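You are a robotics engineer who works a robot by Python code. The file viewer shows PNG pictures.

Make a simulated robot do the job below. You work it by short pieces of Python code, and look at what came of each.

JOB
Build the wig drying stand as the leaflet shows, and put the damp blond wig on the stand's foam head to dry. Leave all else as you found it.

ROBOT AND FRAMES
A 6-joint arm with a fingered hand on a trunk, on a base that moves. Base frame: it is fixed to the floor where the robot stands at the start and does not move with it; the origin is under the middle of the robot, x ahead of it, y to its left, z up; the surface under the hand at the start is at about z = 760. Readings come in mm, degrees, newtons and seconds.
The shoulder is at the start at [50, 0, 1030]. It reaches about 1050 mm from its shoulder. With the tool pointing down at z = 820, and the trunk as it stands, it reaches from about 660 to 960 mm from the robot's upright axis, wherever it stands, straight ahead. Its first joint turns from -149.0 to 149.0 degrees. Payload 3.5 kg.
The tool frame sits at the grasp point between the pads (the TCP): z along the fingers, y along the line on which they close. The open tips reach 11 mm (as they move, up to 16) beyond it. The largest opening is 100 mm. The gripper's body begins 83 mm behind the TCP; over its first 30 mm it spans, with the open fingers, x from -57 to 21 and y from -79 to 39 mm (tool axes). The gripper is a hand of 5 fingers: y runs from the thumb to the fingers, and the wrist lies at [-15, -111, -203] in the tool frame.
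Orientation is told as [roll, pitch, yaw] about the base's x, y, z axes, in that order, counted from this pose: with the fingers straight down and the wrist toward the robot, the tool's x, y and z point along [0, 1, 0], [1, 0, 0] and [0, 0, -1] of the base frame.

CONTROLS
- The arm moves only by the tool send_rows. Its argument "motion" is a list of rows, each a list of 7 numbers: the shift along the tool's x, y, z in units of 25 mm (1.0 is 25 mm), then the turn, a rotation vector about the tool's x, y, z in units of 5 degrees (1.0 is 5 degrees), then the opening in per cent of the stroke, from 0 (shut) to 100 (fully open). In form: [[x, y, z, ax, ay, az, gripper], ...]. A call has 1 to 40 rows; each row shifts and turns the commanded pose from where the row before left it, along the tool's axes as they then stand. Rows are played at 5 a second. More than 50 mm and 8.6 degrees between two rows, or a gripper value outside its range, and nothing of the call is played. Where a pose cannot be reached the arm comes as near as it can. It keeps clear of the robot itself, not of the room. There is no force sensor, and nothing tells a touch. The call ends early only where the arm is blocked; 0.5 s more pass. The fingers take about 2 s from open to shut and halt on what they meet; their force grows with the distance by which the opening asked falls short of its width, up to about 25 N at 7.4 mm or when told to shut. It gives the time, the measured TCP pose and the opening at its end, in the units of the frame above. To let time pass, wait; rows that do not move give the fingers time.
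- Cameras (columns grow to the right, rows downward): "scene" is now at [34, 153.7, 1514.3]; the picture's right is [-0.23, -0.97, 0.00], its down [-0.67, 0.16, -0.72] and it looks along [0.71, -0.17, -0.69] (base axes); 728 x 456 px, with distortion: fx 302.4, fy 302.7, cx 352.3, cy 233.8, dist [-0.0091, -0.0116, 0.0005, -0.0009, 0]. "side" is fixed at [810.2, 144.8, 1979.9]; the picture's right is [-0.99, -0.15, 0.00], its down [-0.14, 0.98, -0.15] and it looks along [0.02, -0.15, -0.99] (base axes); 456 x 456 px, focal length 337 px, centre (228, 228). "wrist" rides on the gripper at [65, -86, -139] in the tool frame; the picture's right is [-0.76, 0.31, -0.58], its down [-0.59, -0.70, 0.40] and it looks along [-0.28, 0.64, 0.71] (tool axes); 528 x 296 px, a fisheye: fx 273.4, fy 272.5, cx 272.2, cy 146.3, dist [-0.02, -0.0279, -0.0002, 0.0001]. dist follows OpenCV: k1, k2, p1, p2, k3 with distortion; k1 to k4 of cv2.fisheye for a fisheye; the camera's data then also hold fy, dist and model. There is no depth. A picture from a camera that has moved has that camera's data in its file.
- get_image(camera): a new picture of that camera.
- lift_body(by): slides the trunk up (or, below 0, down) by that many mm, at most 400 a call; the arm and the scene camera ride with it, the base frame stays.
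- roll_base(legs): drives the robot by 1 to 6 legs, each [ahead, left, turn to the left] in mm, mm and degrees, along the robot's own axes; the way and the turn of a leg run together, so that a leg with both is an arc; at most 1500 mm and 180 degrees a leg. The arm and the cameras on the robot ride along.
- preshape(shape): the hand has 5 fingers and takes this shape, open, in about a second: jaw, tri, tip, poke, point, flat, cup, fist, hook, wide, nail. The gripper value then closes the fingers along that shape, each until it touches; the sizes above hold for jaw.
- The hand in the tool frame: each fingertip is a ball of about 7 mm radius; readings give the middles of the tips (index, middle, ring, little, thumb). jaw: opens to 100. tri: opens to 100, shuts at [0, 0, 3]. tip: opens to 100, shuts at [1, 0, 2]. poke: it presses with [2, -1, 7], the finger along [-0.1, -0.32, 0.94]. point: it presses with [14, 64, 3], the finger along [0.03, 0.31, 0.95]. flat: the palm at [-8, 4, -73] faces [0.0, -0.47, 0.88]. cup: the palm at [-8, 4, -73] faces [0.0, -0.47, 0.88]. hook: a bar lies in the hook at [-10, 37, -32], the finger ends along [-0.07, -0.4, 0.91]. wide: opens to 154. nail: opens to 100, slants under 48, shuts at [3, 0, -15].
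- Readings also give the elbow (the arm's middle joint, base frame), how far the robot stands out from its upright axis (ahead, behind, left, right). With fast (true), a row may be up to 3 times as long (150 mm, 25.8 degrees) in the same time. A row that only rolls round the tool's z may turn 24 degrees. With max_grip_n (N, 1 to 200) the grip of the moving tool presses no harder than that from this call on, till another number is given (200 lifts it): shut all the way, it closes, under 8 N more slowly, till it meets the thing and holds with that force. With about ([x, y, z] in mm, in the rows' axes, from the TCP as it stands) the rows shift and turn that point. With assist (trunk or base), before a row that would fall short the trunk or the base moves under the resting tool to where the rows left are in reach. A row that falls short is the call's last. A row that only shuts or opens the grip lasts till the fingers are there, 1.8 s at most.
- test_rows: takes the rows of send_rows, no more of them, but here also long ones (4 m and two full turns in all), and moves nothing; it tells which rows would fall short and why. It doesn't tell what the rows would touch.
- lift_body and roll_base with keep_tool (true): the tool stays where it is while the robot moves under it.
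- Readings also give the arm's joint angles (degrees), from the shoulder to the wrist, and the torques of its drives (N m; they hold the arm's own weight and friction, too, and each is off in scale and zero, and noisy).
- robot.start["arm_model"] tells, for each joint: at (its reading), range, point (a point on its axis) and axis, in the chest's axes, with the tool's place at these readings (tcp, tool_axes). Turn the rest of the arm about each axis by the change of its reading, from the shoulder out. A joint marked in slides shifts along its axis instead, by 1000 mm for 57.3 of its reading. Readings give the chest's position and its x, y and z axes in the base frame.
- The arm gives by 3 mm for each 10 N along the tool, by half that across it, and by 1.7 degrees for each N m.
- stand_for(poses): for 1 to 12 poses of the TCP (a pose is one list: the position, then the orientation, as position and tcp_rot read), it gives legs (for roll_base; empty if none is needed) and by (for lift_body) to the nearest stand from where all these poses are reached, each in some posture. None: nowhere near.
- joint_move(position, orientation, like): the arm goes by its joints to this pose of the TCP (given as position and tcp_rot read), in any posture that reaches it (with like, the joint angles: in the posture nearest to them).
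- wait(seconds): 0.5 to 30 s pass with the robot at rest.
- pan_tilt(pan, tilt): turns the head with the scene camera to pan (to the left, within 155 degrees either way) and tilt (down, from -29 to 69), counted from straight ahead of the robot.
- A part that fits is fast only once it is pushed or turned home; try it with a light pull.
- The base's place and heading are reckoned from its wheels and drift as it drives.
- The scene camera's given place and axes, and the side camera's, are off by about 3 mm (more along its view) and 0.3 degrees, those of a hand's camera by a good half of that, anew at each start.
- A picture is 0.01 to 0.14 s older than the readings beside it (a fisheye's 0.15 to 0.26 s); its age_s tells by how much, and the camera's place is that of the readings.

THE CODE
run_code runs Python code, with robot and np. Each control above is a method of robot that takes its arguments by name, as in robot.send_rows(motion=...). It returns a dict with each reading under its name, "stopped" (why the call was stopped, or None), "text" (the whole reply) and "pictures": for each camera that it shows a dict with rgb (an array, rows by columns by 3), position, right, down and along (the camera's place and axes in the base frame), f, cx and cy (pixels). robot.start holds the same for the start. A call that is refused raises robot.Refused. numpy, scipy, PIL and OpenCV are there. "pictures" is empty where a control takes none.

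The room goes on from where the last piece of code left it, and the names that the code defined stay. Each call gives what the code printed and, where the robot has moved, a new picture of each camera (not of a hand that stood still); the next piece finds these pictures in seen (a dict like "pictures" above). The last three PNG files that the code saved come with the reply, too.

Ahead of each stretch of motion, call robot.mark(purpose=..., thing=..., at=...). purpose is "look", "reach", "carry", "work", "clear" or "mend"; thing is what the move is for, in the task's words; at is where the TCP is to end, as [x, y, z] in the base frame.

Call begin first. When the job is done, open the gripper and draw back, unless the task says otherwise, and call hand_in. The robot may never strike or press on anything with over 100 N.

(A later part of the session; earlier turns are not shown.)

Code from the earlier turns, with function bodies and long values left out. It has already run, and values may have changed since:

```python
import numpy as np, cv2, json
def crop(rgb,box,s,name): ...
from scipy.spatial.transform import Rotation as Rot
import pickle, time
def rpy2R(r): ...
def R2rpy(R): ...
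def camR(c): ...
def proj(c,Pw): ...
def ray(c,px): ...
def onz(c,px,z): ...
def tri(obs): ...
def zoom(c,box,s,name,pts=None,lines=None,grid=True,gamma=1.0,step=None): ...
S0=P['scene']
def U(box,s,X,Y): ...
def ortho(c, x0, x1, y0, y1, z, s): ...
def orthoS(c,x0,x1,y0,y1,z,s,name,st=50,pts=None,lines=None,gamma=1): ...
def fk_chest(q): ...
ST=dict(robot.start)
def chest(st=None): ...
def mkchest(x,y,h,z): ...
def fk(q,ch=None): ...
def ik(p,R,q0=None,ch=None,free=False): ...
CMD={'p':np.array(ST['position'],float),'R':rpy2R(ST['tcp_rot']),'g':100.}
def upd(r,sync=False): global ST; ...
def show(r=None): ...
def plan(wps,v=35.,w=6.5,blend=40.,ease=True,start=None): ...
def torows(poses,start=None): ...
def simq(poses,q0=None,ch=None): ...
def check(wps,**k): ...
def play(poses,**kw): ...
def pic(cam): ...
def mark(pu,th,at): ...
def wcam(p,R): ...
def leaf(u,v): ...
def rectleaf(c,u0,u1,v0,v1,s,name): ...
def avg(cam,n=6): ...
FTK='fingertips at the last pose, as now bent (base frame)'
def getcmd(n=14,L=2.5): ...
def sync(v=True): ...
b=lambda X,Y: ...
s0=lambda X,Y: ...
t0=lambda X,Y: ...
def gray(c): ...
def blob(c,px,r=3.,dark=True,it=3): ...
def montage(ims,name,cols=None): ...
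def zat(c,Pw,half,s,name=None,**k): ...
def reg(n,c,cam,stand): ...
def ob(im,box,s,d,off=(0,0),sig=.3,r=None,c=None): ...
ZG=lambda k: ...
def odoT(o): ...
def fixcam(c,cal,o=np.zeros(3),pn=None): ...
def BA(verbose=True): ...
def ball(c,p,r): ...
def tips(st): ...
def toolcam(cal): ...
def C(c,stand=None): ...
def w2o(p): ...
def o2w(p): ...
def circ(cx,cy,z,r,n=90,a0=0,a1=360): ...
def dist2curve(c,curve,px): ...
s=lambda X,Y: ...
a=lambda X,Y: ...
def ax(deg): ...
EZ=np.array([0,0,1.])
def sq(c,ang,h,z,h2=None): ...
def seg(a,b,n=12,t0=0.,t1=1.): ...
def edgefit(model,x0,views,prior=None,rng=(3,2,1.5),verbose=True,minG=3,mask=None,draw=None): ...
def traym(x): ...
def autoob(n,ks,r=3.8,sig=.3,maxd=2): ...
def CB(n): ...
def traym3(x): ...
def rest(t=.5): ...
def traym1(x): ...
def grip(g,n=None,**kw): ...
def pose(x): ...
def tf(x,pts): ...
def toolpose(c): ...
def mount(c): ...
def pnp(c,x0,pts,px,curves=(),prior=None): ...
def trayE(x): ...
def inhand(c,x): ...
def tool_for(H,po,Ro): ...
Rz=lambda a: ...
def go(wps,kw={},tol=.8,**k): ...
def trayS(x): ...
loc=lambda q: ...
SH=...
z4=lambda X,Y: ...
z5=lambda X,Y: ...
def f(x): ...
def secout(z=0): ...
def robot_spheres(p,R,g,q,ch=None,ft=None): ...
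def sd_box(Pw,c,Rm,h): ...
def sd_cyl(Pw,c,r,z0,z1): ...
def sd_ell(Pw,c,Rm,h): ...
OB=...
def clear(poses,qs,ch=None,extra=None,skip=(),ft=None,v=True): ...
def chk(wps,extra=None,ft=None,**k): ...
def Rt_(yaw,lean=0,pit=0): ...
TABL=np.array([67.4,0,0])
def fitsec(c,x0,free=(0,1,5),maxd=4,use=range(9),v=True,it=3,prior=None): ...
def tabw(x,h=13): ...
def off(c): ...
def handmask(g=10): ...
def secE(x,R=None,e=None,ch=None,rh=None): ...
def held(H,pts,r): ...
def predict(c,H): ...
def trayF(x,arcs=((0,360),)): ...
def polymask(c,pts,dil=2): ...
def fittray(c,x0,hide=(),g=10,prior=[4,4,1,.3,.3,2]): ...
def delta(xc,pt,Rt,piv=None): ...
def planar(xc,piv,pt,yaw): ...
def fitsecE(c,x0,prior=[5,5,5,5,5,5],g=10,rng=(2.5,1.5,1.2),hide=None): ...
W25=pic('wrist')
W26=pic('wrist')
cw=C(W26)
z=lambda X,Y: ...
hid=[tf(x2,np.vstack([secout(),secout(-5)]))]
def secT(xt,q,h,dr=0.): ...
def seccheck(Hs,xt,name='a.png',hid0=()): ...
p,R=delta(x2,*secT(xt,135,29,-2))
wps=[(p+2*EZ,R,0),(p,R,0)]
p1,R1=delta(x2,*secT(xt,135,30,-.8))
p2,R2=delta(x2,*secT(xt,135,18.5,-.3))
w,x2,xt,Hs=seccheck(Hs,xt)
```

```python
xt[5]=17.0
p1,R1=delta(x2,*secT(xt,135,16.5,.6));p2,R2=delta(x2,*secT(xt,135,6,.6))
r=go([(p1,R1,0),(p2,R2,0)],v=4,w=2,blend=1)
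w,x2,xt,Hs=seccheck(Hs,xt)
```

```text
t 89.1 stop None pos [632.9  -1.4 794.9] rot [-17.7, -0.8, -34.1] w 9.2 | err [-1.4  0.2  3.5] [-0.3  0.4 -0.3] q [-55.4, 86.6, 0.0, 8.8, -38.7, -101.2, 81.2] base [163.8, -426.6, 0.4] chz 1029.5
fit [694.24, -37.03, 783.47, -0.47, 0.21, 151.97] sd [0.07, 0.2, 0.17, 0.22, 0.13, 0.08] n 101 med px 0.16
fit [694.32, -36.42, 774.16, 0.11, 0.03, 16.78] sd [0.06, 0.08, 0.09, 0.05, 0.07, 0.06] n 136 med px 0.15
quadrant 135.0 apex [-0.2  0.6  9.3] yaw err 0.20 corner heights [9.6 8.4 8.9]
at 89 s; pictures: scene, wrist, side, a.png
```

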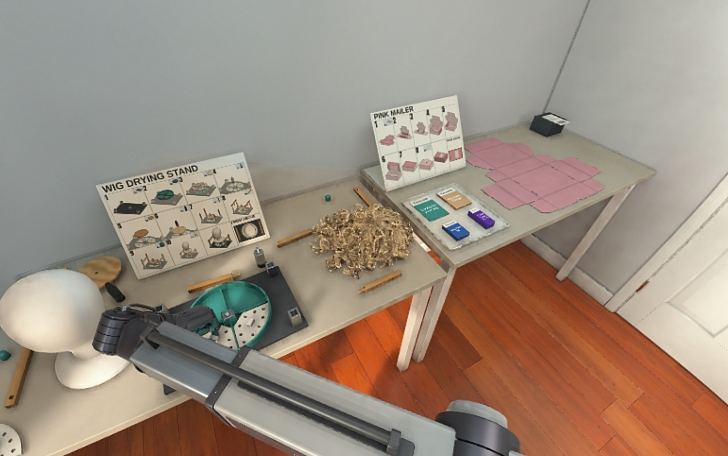

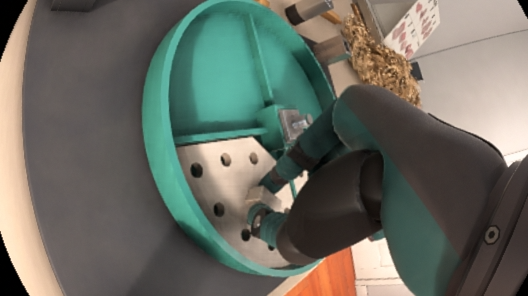

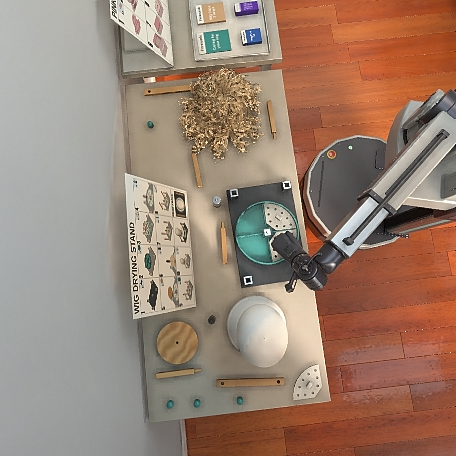

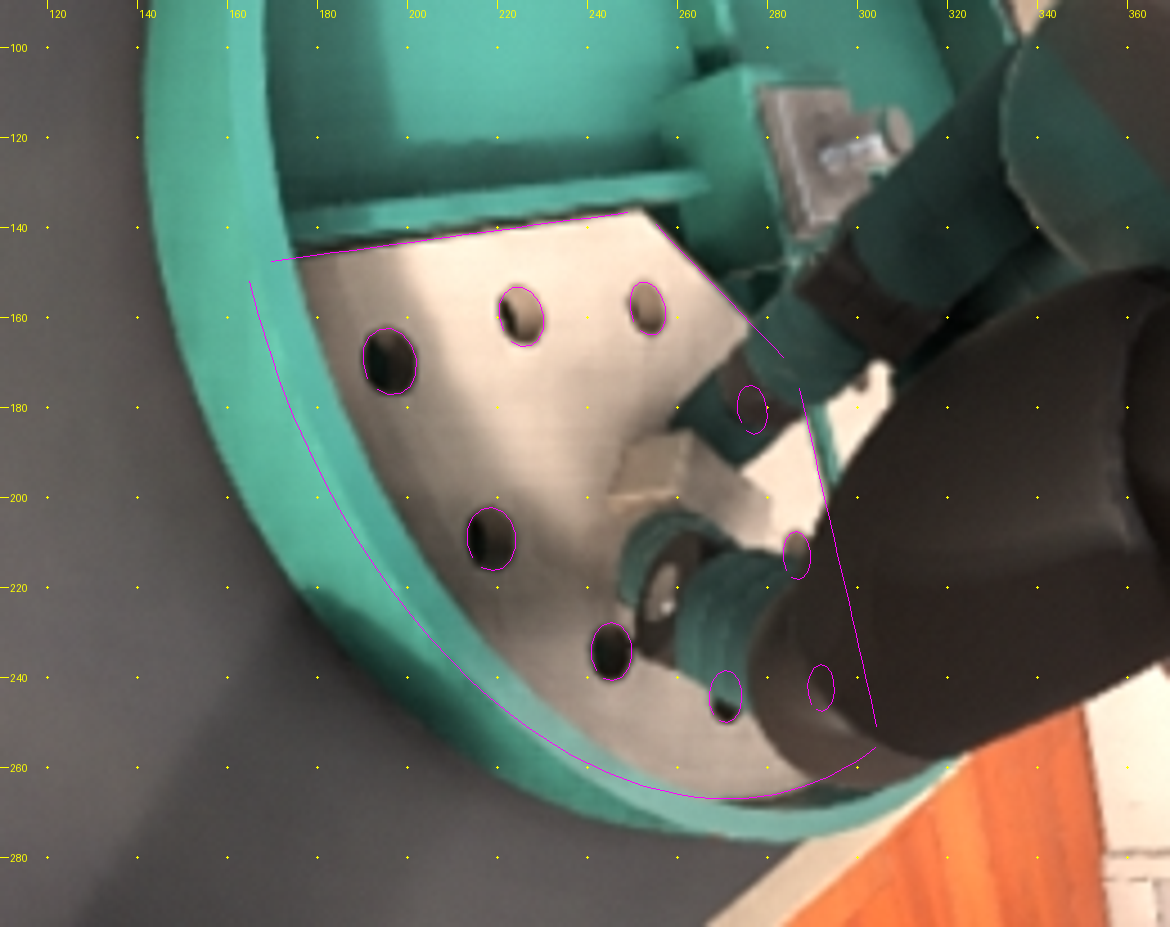

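```python
mark('clear','perforated plate',CMD['p']+50*EZ)
r=go([(CMD['p']+2.5*EZ,None,26)],v=3,ease=False);grip(26)
cs=C(seen['side']);orthoS(cs,680,1280,-720,-120,800,1.8,'b.png')
pp=CMD['p'].copy()
wps=[(pp+[-2,8,45],None,28),([740,-180,915],Rt_(-12,-5),40),([860,-430,935],Rt_(0,0),60),([915,-560,935],Rt_(5,0),70)]
chk(wps);mark('reach','wig',[925,-520,830]);r=go(wps);time.sleep(.7)
W30=pic('wrist');zoom(W30,(0,0,400,296),3.5,'a.png')
```

```text
t 89.8 stop None pos [635.7  -1.9 794.1] rot [-17.7, -0.8, -34.1] w 12.9 | err [ 1.4 -0.3  0.2] [-0.3  0.4 -0.3] q [-55.5, 86.6, 0.0, 8.8, -38.7, -101.2, 81.2] base [163.8, -426.6, 0.4] chz 1029.3
t 90.5 stop None pos [636.4  -2.  796.2] rot [-17.7, -0.7, -34.1] w 28.7 | err [ 2.1 -0.4  2.3] [-0.3  0.5 -0.3] q [-55.4, 86.6, 0.0, 8.8, -38.6, -101.2, 81.1] base [163.9, -426.6, 0.4] chz 1029.5
tips [[0.4, 20.9, 4.2], [-8.2, -13.3, -37.1], [-23.7, -17.4, -46.6], [-33.0, -16.7, -52.3], [-1.1, -22.6, 2.7]]
22 rows; max ik err 0.0 qmin [ -55.8   87.8    0.     1.1  -39.5 -103.5  -22. ] qmax [ 15.6 101.5   0.    8.8  13.2 -64.3  80.8] max step [4.5 2.2 0.  1.4 4.1 4.3 6.3] end [ 15.6  99.9   0.    8.3  13.2 -65.3 -22. ]
clear {'table': (37, 0, 11), 'sockets': (42, 0, 14), 'stud': (31, 0, 15)}
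t 96.0 stop None pos [ 913.3 -561.2  934.1] rot [0.1, 0.1, 5.0] w 68.9 | err [-1.7 -1.2 -0.9] [ 0.1  0.1 -0. ] q [15.8, 99.9, 0.0, 8.3, 13.4, -65.4, -22.2] base [163.8, -426.6, 0.4] chz 1029.4
at 96 s; pictures: scene, wrist, side, b.png, a.png
```

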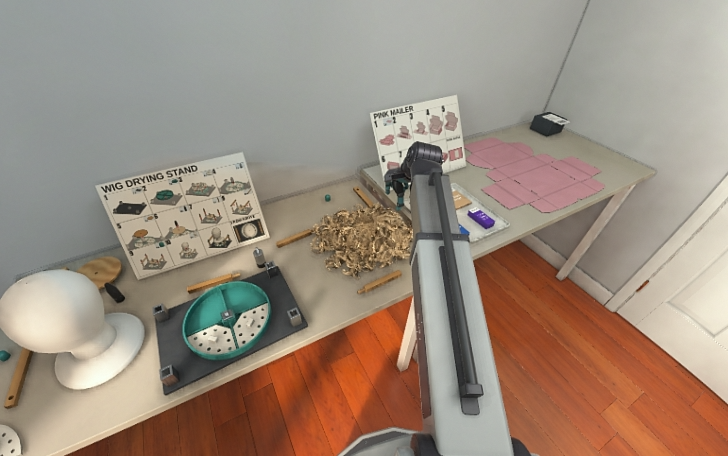

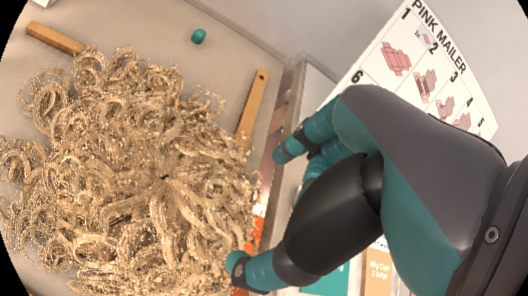

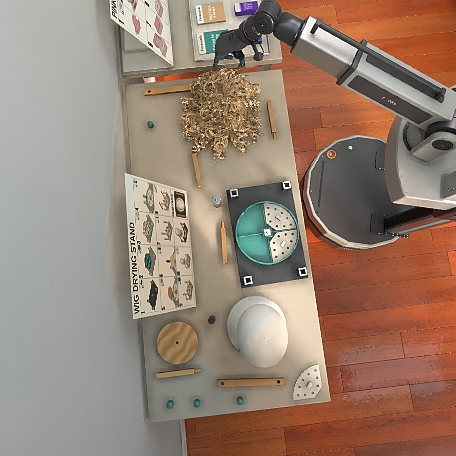

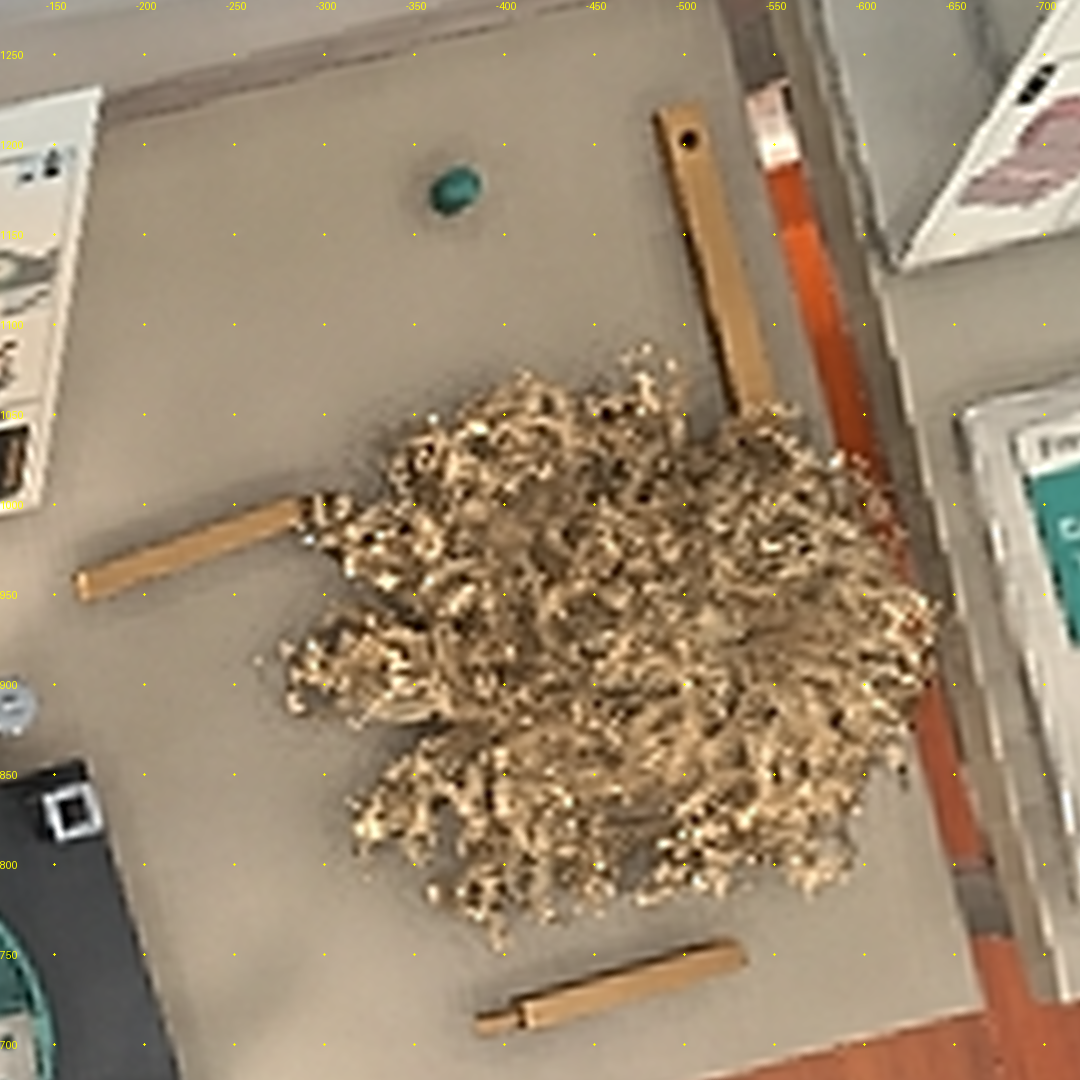

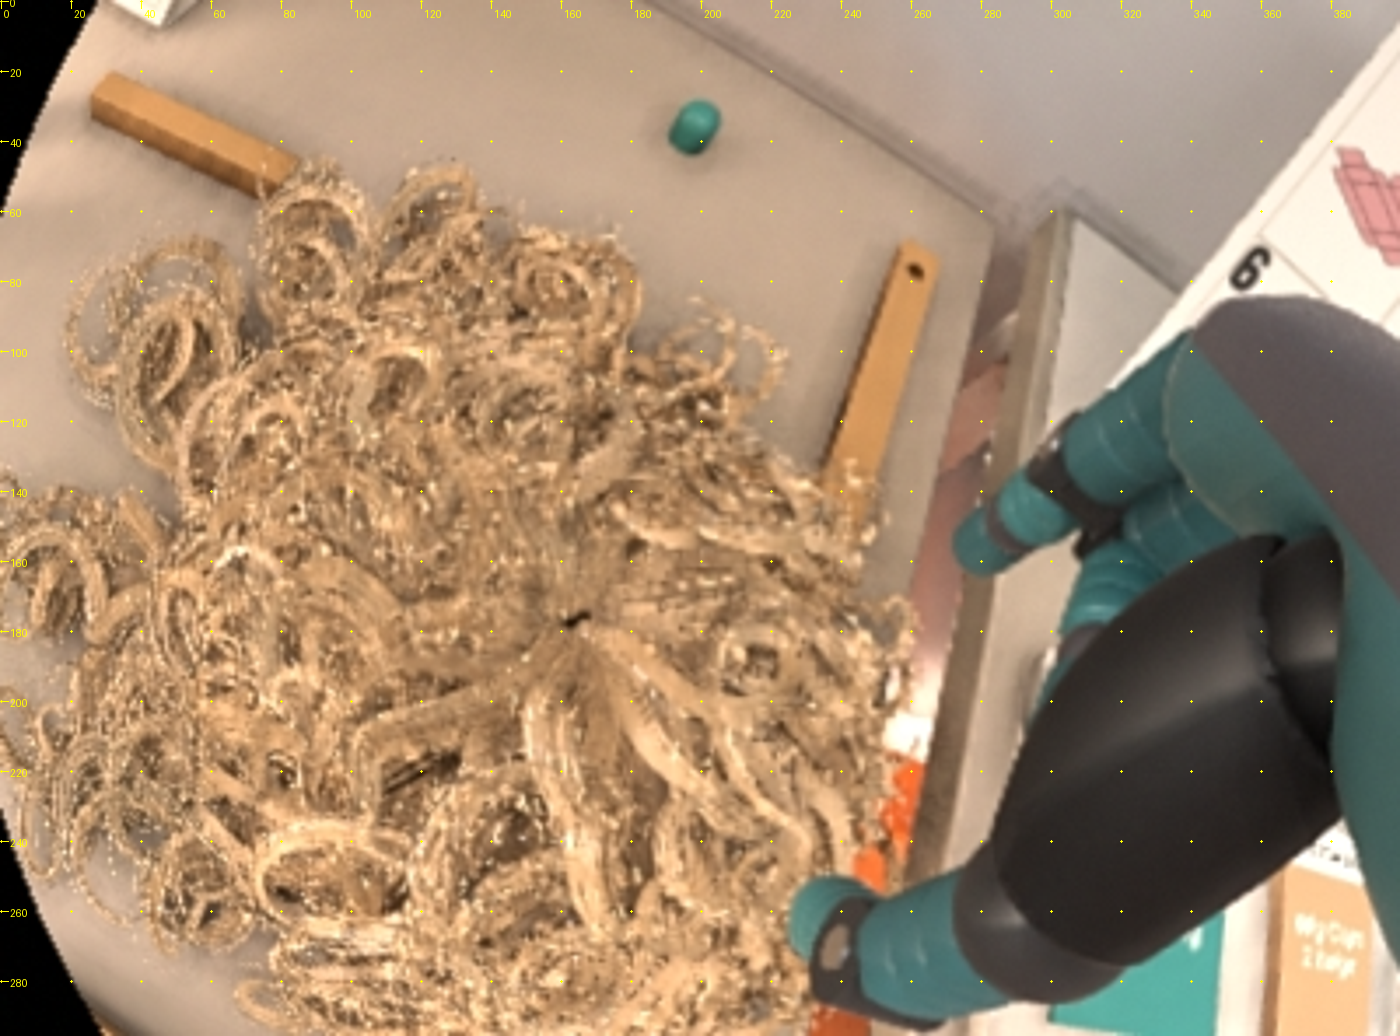

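```python
cw=C(W30);cs=C(seen['scene']);ct=C(seen['side']);o,d=ray(cw,(164.5,176.7));pts=np.array([o+d*(z-o[2])/d[2] for z in (770,790,810,830,850,870)]);print(pts)
montage([zoom(cs,(335,190,415,270),9,None,pts=pts,grid=False),zoom(ct,(185,65,265,145),9,None,pts=pts,grid=False)],'a.png')
zoom(C(S0),(405,155,500,225),12,'b.png',pts=o2w(pts),grid=False)
```

```text
[[ 953.8 -503.4  770. ]
 [ 945.2 -503.4  790. ]
 [ 936.6 -503.4  810. ]
 [ 928.  -503.3  830. ]
 [ 919.4 -503.3  850. ]
 [ 910.8 -503.3  870. ]]
at 96 s; pictures: a.png, b.png
```

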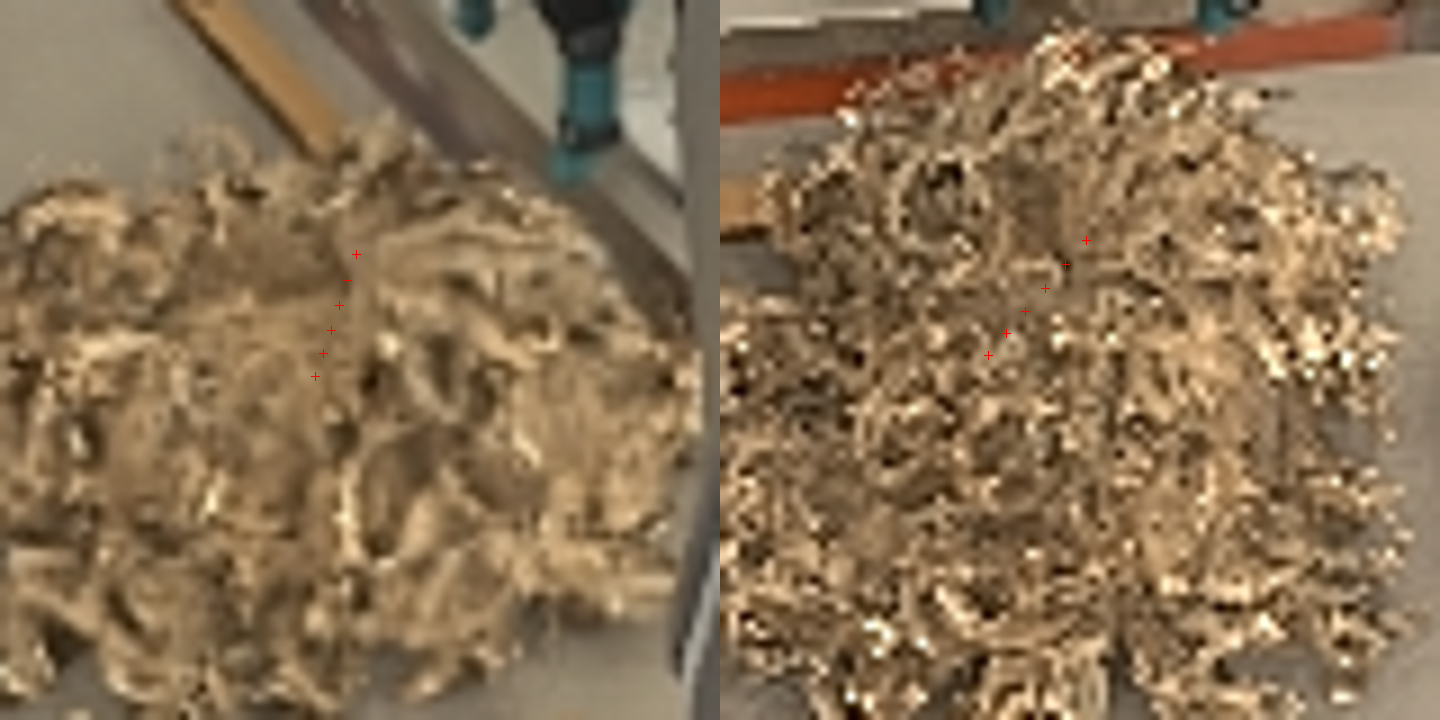

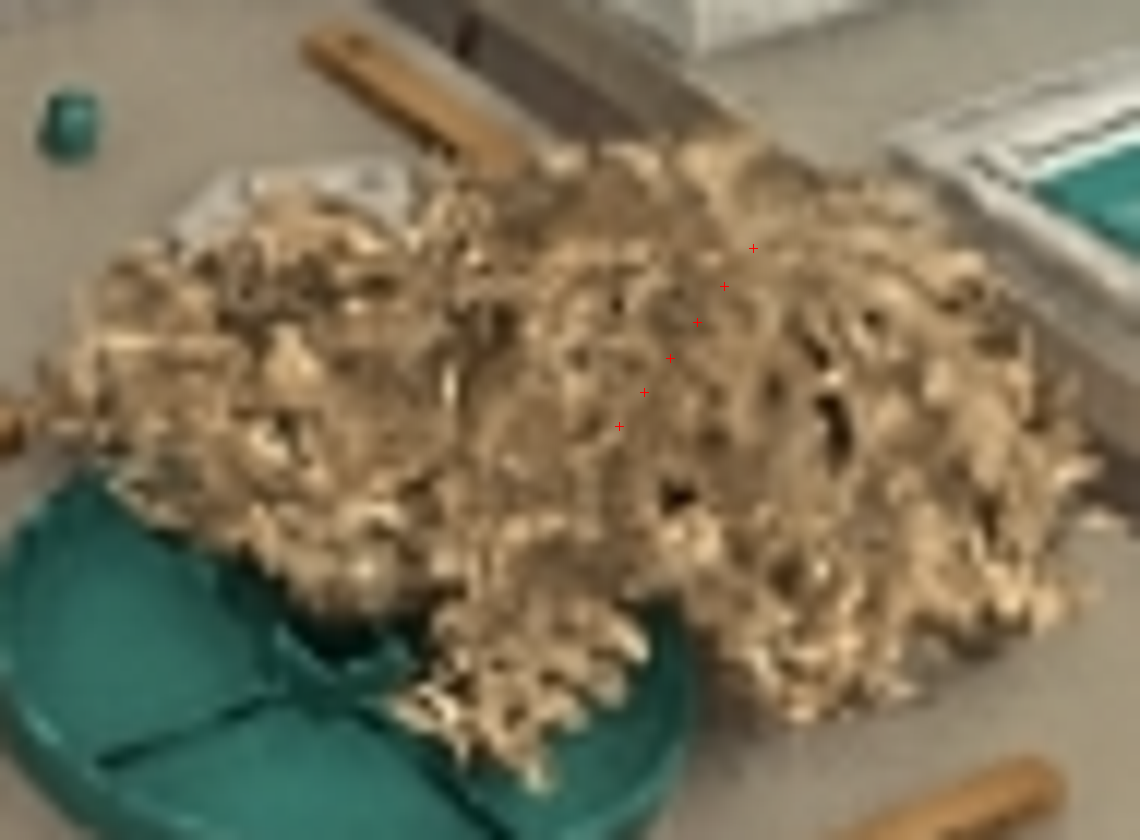

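```python
r=robot.preshape(shape='jaw');upd(r);CMD['g']=100;sync()
G=Rt_(5,0);pg=np.array([918,-495,818.])
wps=[([916,-510,885],G,100),(pg,G,100)];chk(wps)
r=go(wps,v=22,blend=20);print(r['joint torques'])
W31=pic('wrist');T31=pic('side')
grip(0,10);r=rest(1.);print(r['fingertips'],r['joint torques'])
```

```text
cmd [ 913.9 -560.2  935.1] [-0.   0.1  4.8] shift [-1.1 -0.2  0.1] meas-cmd [-1.1 -0.7 -0.8] [ 0.1 -0.1  0.2]
6 rows; max ik err 0.0 qmin [  9.4  89.2   0.    7.1  10.4 -64.3 -21. ] qmax [ 14.6  99.2   0.    8.   12.5 -53.5 -17.6] max step [1.7 2.6 0.  0.3 0.9 2.8 1.3] end [  9.4  89.2   0.    7.1  10.4 -53.5 -17.6]
clear {'wig': (-43, 5, 12)}
t 98.9 stop None pos [ 918.  -494.7  818.3] rot [0.1, 0.1, 4.9] w 100.1 | err [0.  0.3 0.3] [ 0.1  0.1 -0.1] q [9.6, 89.2, 0.0, 7.2, 10.6, -53.6, -17.7] base [163.8, -426.6, 0.4] chz 1029.4
[0.26, 17.17, -0.8, -1.28, 0.19, 0.87, 0.0]
t 99.6 stop None pos [ 917.8 -494.   819.8] rot [0.1, 0.0, 5.0] w 88.7 | err [-0.2  1.   1.8] [0.1 0.  0. ] q [9.6, 89.3, 0.0, 7.1, 10.6, -53.7, -17.7] base [163.8, -426.6, 0.4] chz 1029.4
tips [[6.0, 49.5, 1.8], [-10.6, 48.6, 4.6], [-27.9, 49.2, -0.1], [-43.0, 49.3, -18.0], [-0.1, -51.3, 3.4]]
t 100.6 stop None pos [ 917.8 -494.   819.7] rot [0.1, 0.0, 5.0] w 63.0 | err [-0.2  1.   1.7] [0.1 0.  0. ] q [9.6, 89.3, 0.0, 7.1, 10.6, -53.7, -17.7] base [163.8, -426.6, 0.4] chz 1029.4
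[[6.0, 36.4, 3.9], [-10.2, 33.9, 3.8], [-26.5, 37.7, 1.1], [-43.4, 38.8, -13.7], [0.5, -40.8, 3.6]] [0.33, 16.87, -0.87, -1.01, 0.23, 0.88, -0.03]
at 101 s; pictures: scene, wrist, side
```

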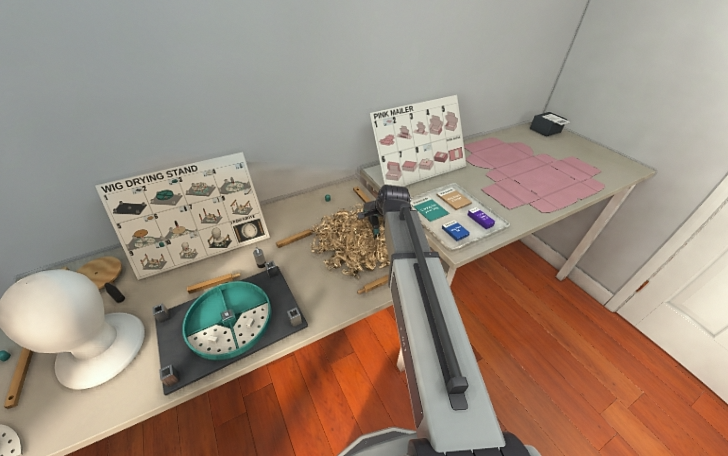

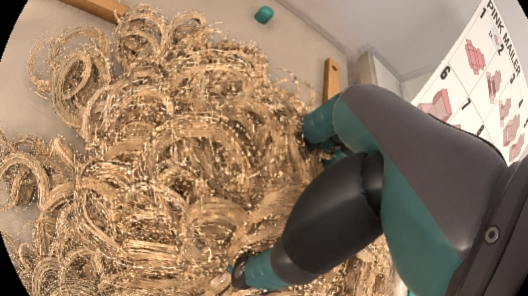

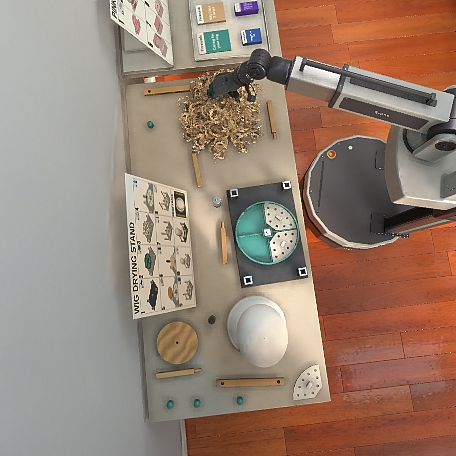

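```python
r=rest(1.);print(r['fingertips'],r['joint torques'])
W32=pic('wrist');montage([zoom(W31,(150,80,400,296),3,None),zoom(W32,(150,80,400,296),3,None)],'a.png')
```

```text
t 103.7 stop None pos [ 917.9 -494.   819.6] rot [0.1, 0.1, 5.0] w 0.0 | err [-0.1  1.   1.6] [ 0.1  0.1 -0. ] q [9.6, 89.3, 0.0, 7.2, 10.7, -53.7, -17.7] base [163.8, -426.6, 0.4] chz 1029.4
[[7.0, 5.2, 1.8], [-11.0, 3.5, 5.2], [-27.1, 0.5, 1.4], [-43.0, 4.0, -11.9], [0.1, -18.7, 4.1]] [0.27, 17.14, -0.85, -0.99, 0.25, 0.86, -0.01]
at 104 s; pictures: scene, wrist, side, a.png
```

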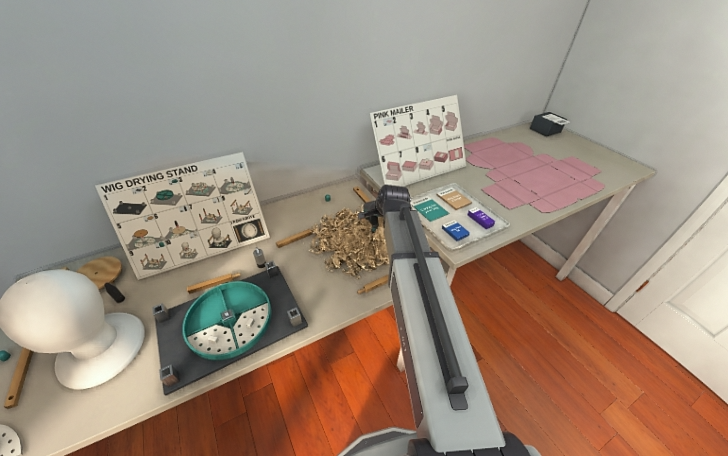

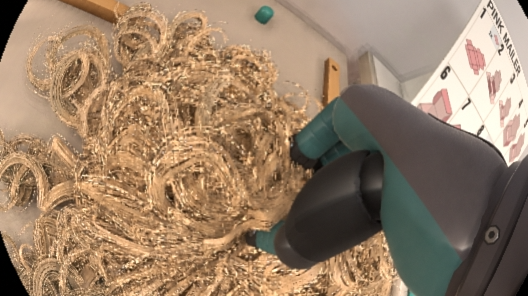

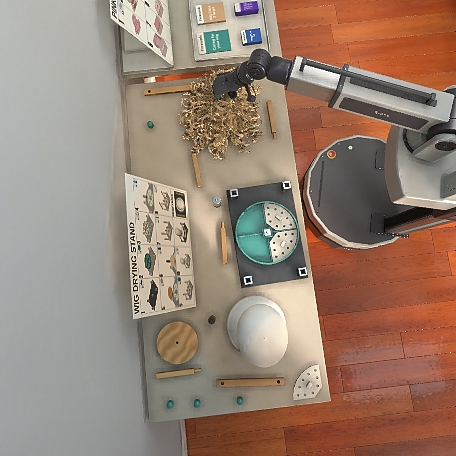

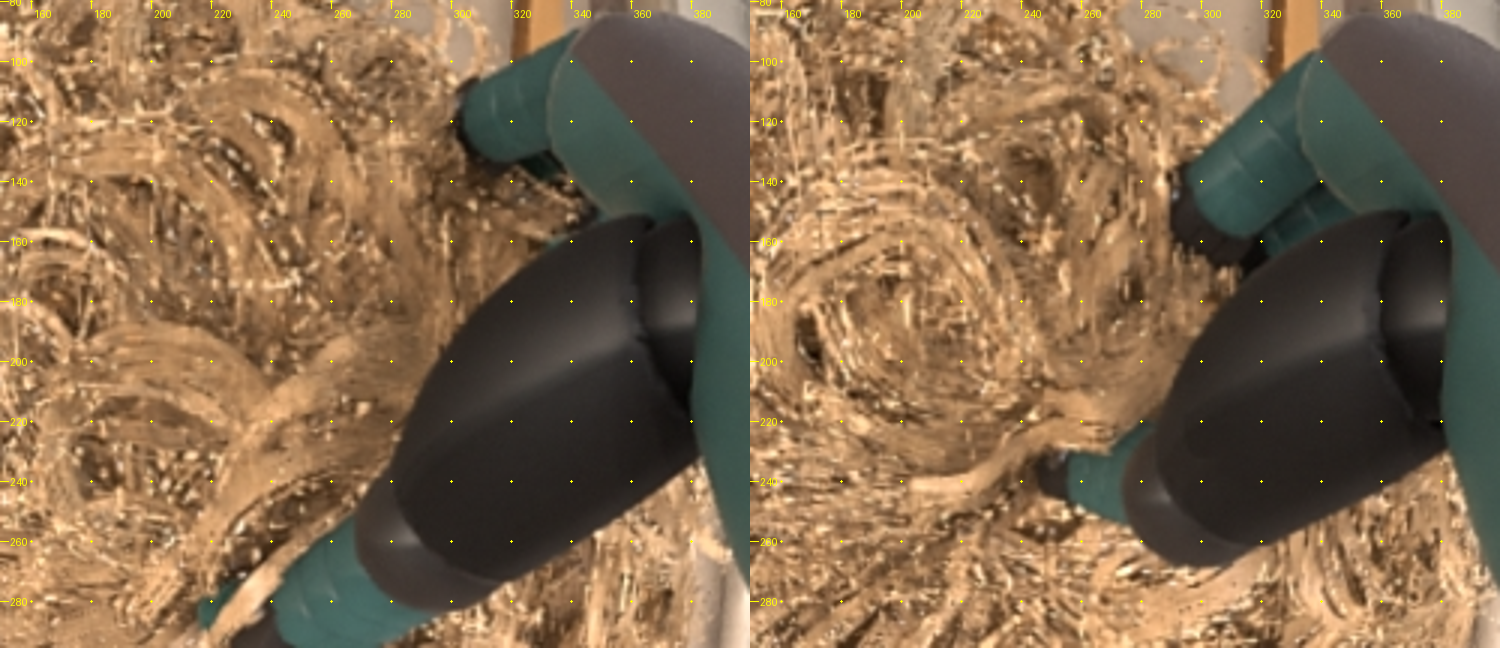

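```python
mark('carry','wig',[900,-330,830])
r=go([(pg+[0,0,40],None,0),(pg+[0,45,150],None,0)],v=22,blend=20);time.sleep(1.5);print(r['fingertips'],r['joint torques'])
S33=pic('scene');T33=pic('side');W33=pic('wrist')
montage([zoom(S33,(290,140,450,300),4.5,None),zoom(T33,(140,40,300,200),4.5,None)],'a.png')
```

```text
t 105.9 stop None pos [ 916.7 -452.4  965.5] rot [0.0, 0.0, 4.9] w 0.0 | err [-1.3 -2.4 -2.5] [ 0.   0.  -0.1] q [5.5, 103.0, 0.0, 7.8, 6.7, -66.7, -10.7] base [163.8, -426.6, 0.4] chz 1029.4
[[6.3, 3.6, 1.1], [-11.0, 3.5, 5.2], [-27.1, 0.5, 1.4], [-43.4, 2.4, -13.0], [-0.1, -16.1, 4.7]] [0.61, 17.35, -0.81, 5.24, 0.3, 1.03, -0.04]
at 108 s; pictures: scene, wrist, side, a.png
```

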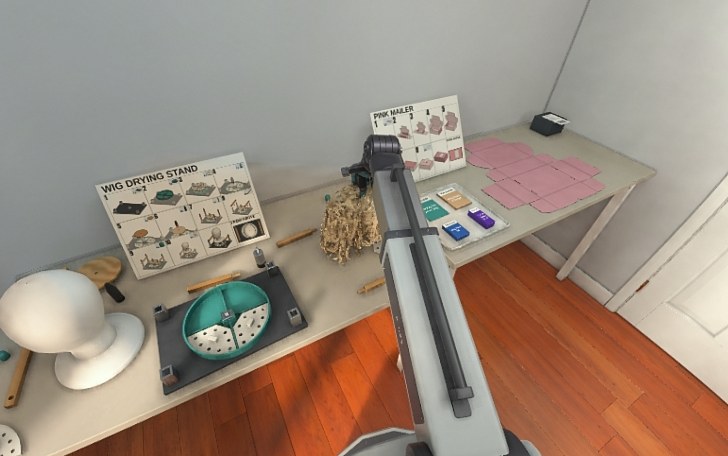

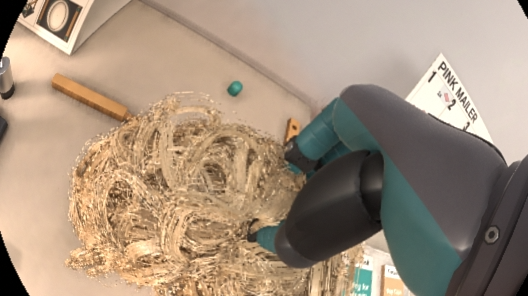

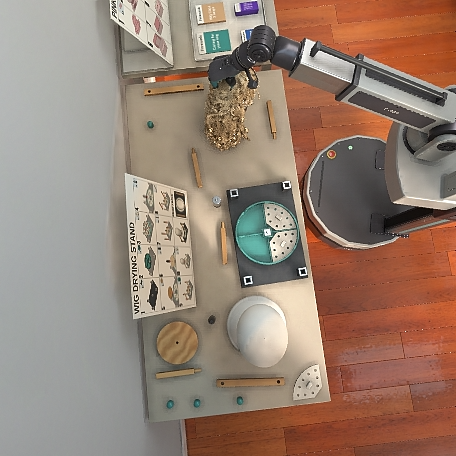

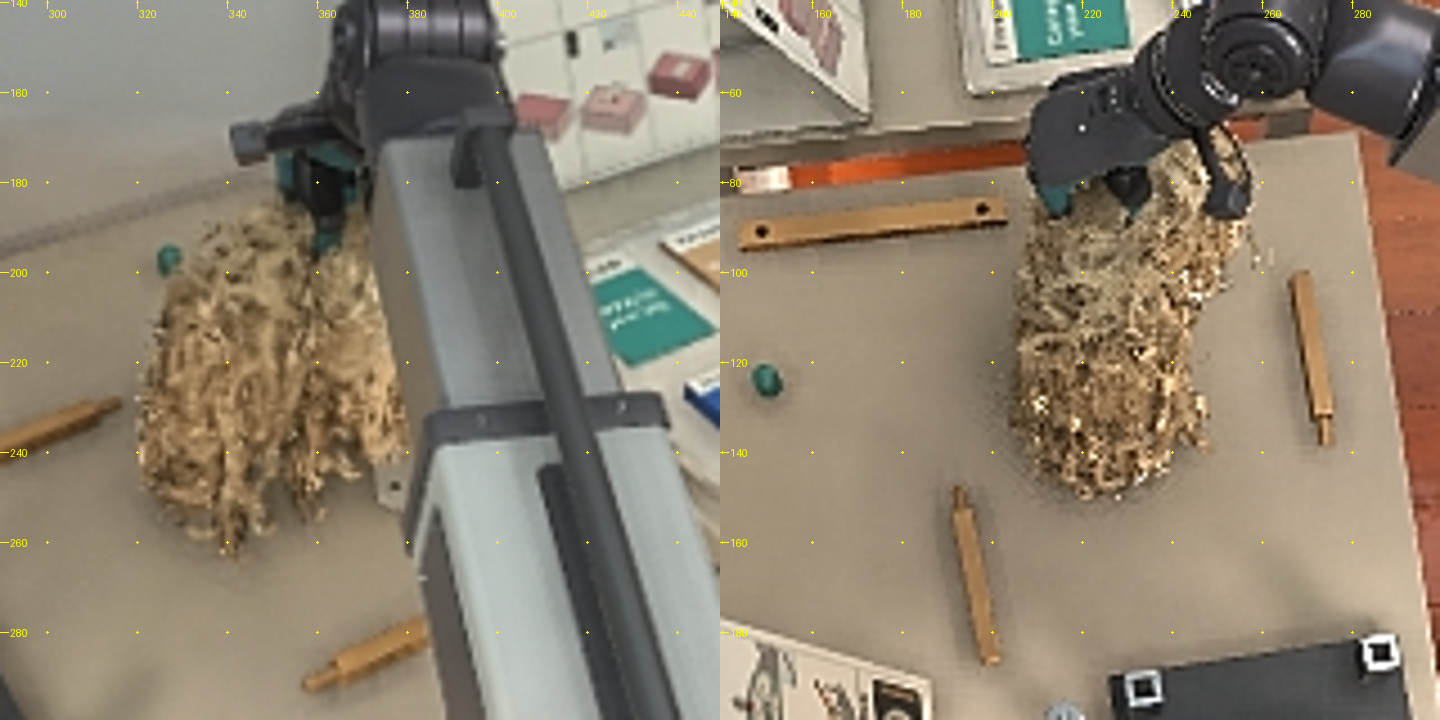

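```python
G=Rt_(-92,0)
wps=[([935,-420,1005],Rt_(-20,0),0),([965,-385,1000],Rt_(-75,0),0),([965,-375,965],G,0),([905,-355,870],G,0),([868,-345,823],G,0)]
del OB['wig'];chk(wps,v=24,w=6)
mark('carry','wig',[868,-345,823])
r=go(wps,v=24,w=6,blend=30);time.sleep(1.);print(r['fingertips'],r['joint torques'])
cs=C(pic('side'));orthoS(cs,680,1280,-720,-120,780,1.8,'a.png')
```

```text
25 rows; max ik err 0.0 qmin [ -16.1   89.7    0.     7.8  -37.9 -106.7   -6.7] qmax [  4.4 105.9   0.   16.4   4.1 -66.9 105.1] max step [1.8 1.5 0.  0.8 5.  3.5 8.1] end [ -16.1   89.7    0.    11.   -35.6 -100.7  105.1]
clear {}
t 114.7 stop None pos [ 868.8 -342.6  823.1] rot [-0.1, 0.2, -91.9] w 0.0 | err [0.8 2.4 0.1] [0.2 0.1 0.1] q [-16.0, 89.7, 0.0, 11.0, -35.3, -100.7, 104.9] base [163.8, -426.6, 0.4] chz 1029.8
[[6.1, 3.2, 0.3], [-11.1, 3.3, 4.8], [-27.1, 0.5, 1.4], [-43.4, 2.4, -13.0], [-4.2, -15.8, 2.4]] [0.56, 17.59, -0.85, -1.26, -0.72, -0.08, -0.04]
at 115 s; pictures: scene, wrist, side, a.png
```

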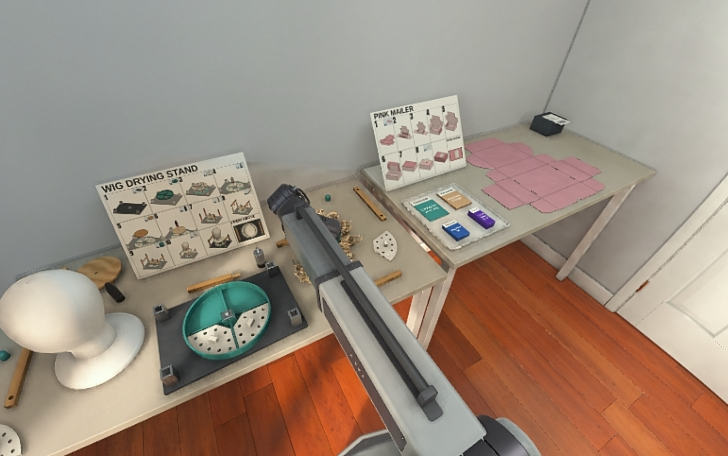

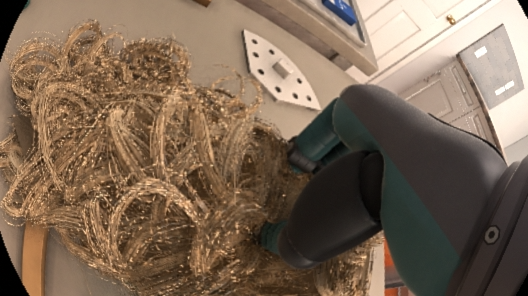

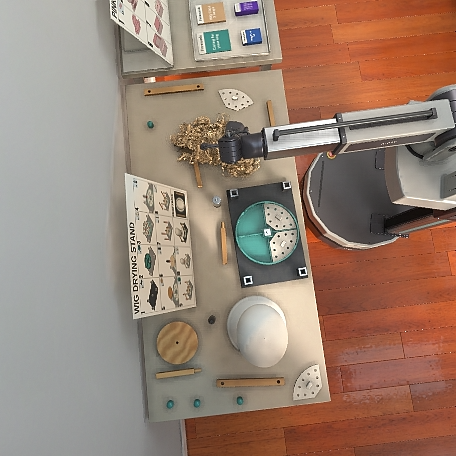

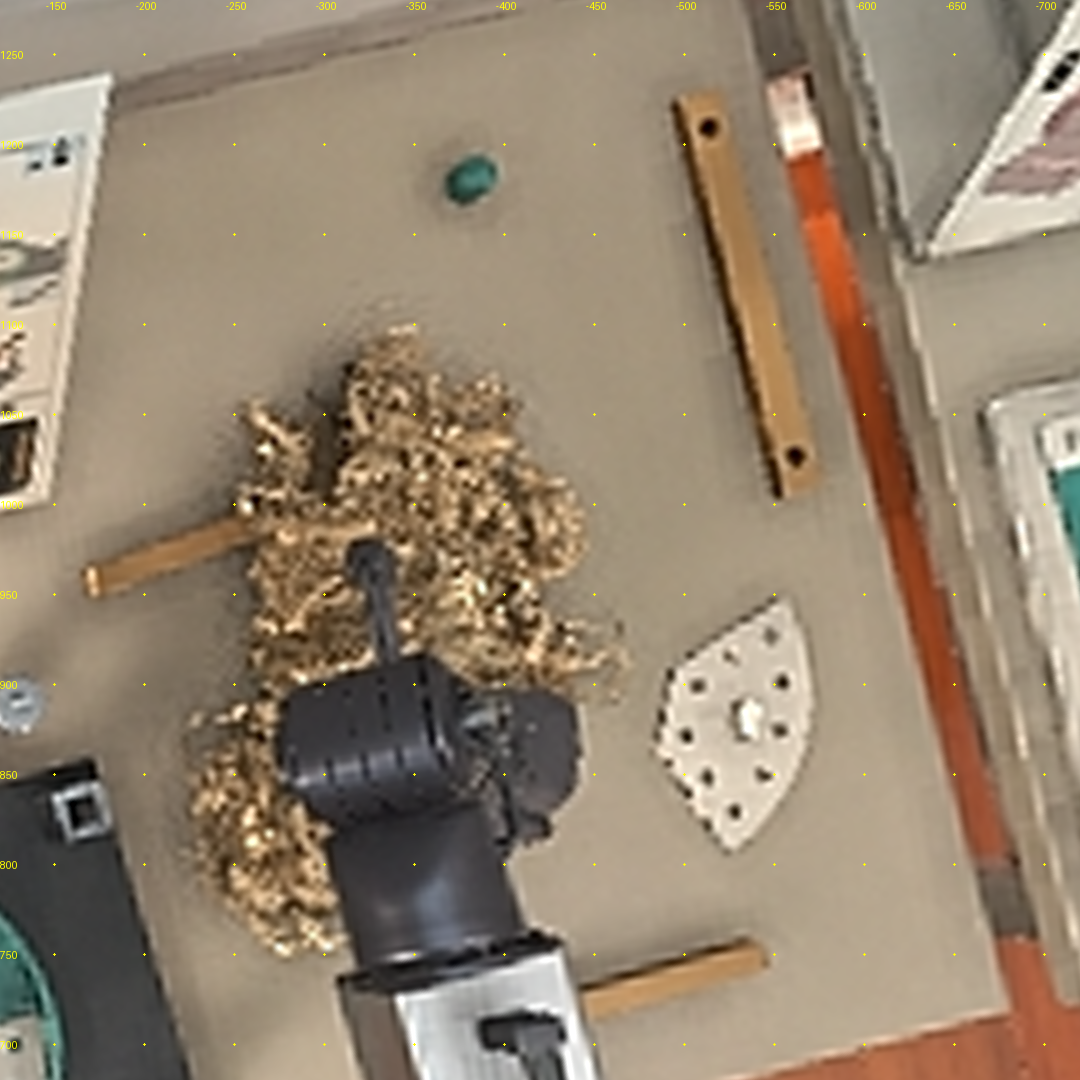

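```python
xs4=fitsec(cs,[866,-469,766,0,0,-78]);g4=tf(xs4,TABL)[0];print(g4)
mark('clear','wig',[868,-345,910])
grip(100,200);time.sleep(.5)
r=go([([868,-348,900],None,100),([872,-420,925],Rt_(-86,0),100)],v=25,blend=30);time.sleep(.6)
r=robot.preshape(shape='tip');upd(r);sync()
```

```text
sec [894.08, -472.26, 766.0, 0.0, 0.0, -101.73] holes [0, 1, 2, 3, 4, 5, 6, 7, 8] rms 0.17
[ 880.4 -538.3  766. ]
t 115.7 stop None pos [ 868.8 -342.6  822.9] rot [-0.1, 0.2, -92.0] w 99.9 | err [ 0.8  2.4 -0.1] [0.2 0.1 0. ] q [-16.0, 89.7, 0.0, 11.0, -35.3, -100.7, 105.0] base [163.8, -426.6, 0.4] chz 1029.8
tips [[5.6, 55.2, 0.4], [-11.4, 57.0, 3.8], [-26.9, 57.3, 1.5], [-42.8, 53.5, -20.3], [0.8, -57.9, 2.8]]
t 117.9 stop None pos [ 871.  -419.6  923.9] rot [-0.2, 0.0, -86.2] w 100.0 | err [-1.   0.4 -1.1] [-0.   0.2 -0.2] q [-9.5, 98.6, 0.0, 10.0, -37.3, -100.7, 89.5] base [163.8, -426.6, 0.4] chz 1029.8
cmd [ 871.6 -419.5  925. ] [ -0.1   0.2 -85.6] shift [-0.4  0.5 -0. ] meas-cmd [-0.4 -0.2 -0.7] [-0.3  0.  -0.6]
at 119 s; pictures: scene, wrist, side
```

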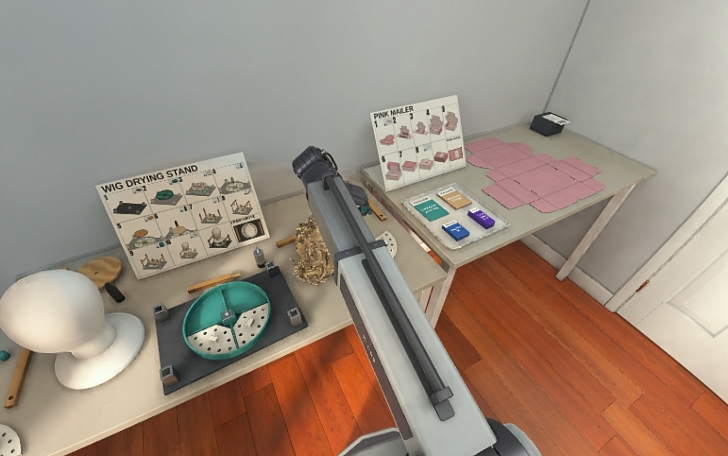

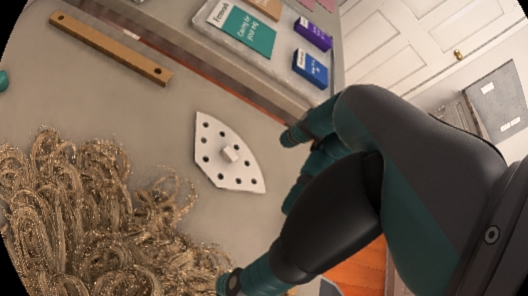

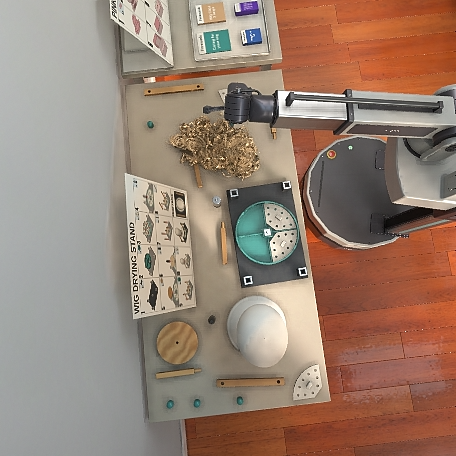

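```python
def getcmd(n=30,L=3.):
    rng=np.random.default_rng(0);D=[];B=[];F=np.array(ST['fingertips'])
    for i in range(n):
        d=rng.uniform(-L,L,3) if i else np.zeros(3)
        r=robot.test_rows(motion=[[*map(float,d),0,0,0,float(CMD['g'])]])
        if FTK in r and 'every row is in reach' in r: D.append(d*25);B.append(np.array(r[FTK]).mean(0))
    D=np.array(D);B=np.array(B);R=Rot.align_vectors(B-B.mean(0),D-D.mean(0))[0].as_matrix()
    return B.mean(0)-R@(D.mean(0)+F.mean(0)),R
sync()
wv=pic('wrist');x1=fitsec(C(wv),xs4)
G=Rt_(xs4[5],6);hov=np.array([g4[0],g4[1],779])-G[:,2]*32
mark('reach','perforated plate',[g4[0],g4[1],779])
wps=[([878,-520,875],G,30),(hov,G,28)];chk(wps);r=go(wps,v=25);time.sleep(.9)
w=pic('wrist');cw=C(w);x1=fitsec(cw,xs4);x1b=fitsec(cw,x1,free=(0,1,2,5));print(off(w)[0])
zoom(cw,(110,90,370,296),4.5,'a.png',pts=tf(x1,SH),lines=[tf(x1,secout())]+tabw(x1))
```

```text
cmd [ 871.6 -419.6  925. ] [ -0.1   0.  -85.9] shift [-0.  -0.1 -0. ] meas-cmd [-0.4 -0.1 -0.7] [-0.1  0.1 -0.3]
sec [894.58, -472.79, 766.0, 0.0, 0.0, -102.1] holes [0, 1, 2, 3, 4, 5, 6, 7, 8] rms 0.15
7 rows; max ik err 0.0 qmin [  -8.6   88.3    0.     9.8  -37.6 -100.    91.1] qmax [  0.3  98.    0.    9.9 -37.4 -91.  104. ] max step [2.4 2.2 0.  0.2 0.1 2.3 4. ] end [  0.3  88.3   0.    9.9 -37.4 -91.  104. ]
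clear {'table': (39, 6, 11)}
t 121.1 stop None pos [ 878.7 -535.9  809.1] rot [5.9, 0.1, -101.6] w 26.5 | err [ 1.6  1.7 -1.7] [0.1 0.1 0.1] q [0.2, 88.2, 0.0, 10.0, -37.3, -91.0, 104.1] base [163.8, -426.6, 0.4] chz 1029.8
sec [895.5, -472.39, 766.0, 0.0, 0.0, -102.1] holes [1, 2, 3, 4, 5, 6, 7] rms 0.29
sec [895.29, -472.72, 765.11, 0.0, 0.0, -102.13] holes [1, 2, 3, 4, 5, 6, 7] rms 0.26
[ 1.6  1.6 -2.5]
at 121 s; pictures: scene, wrist, side, a.png
```

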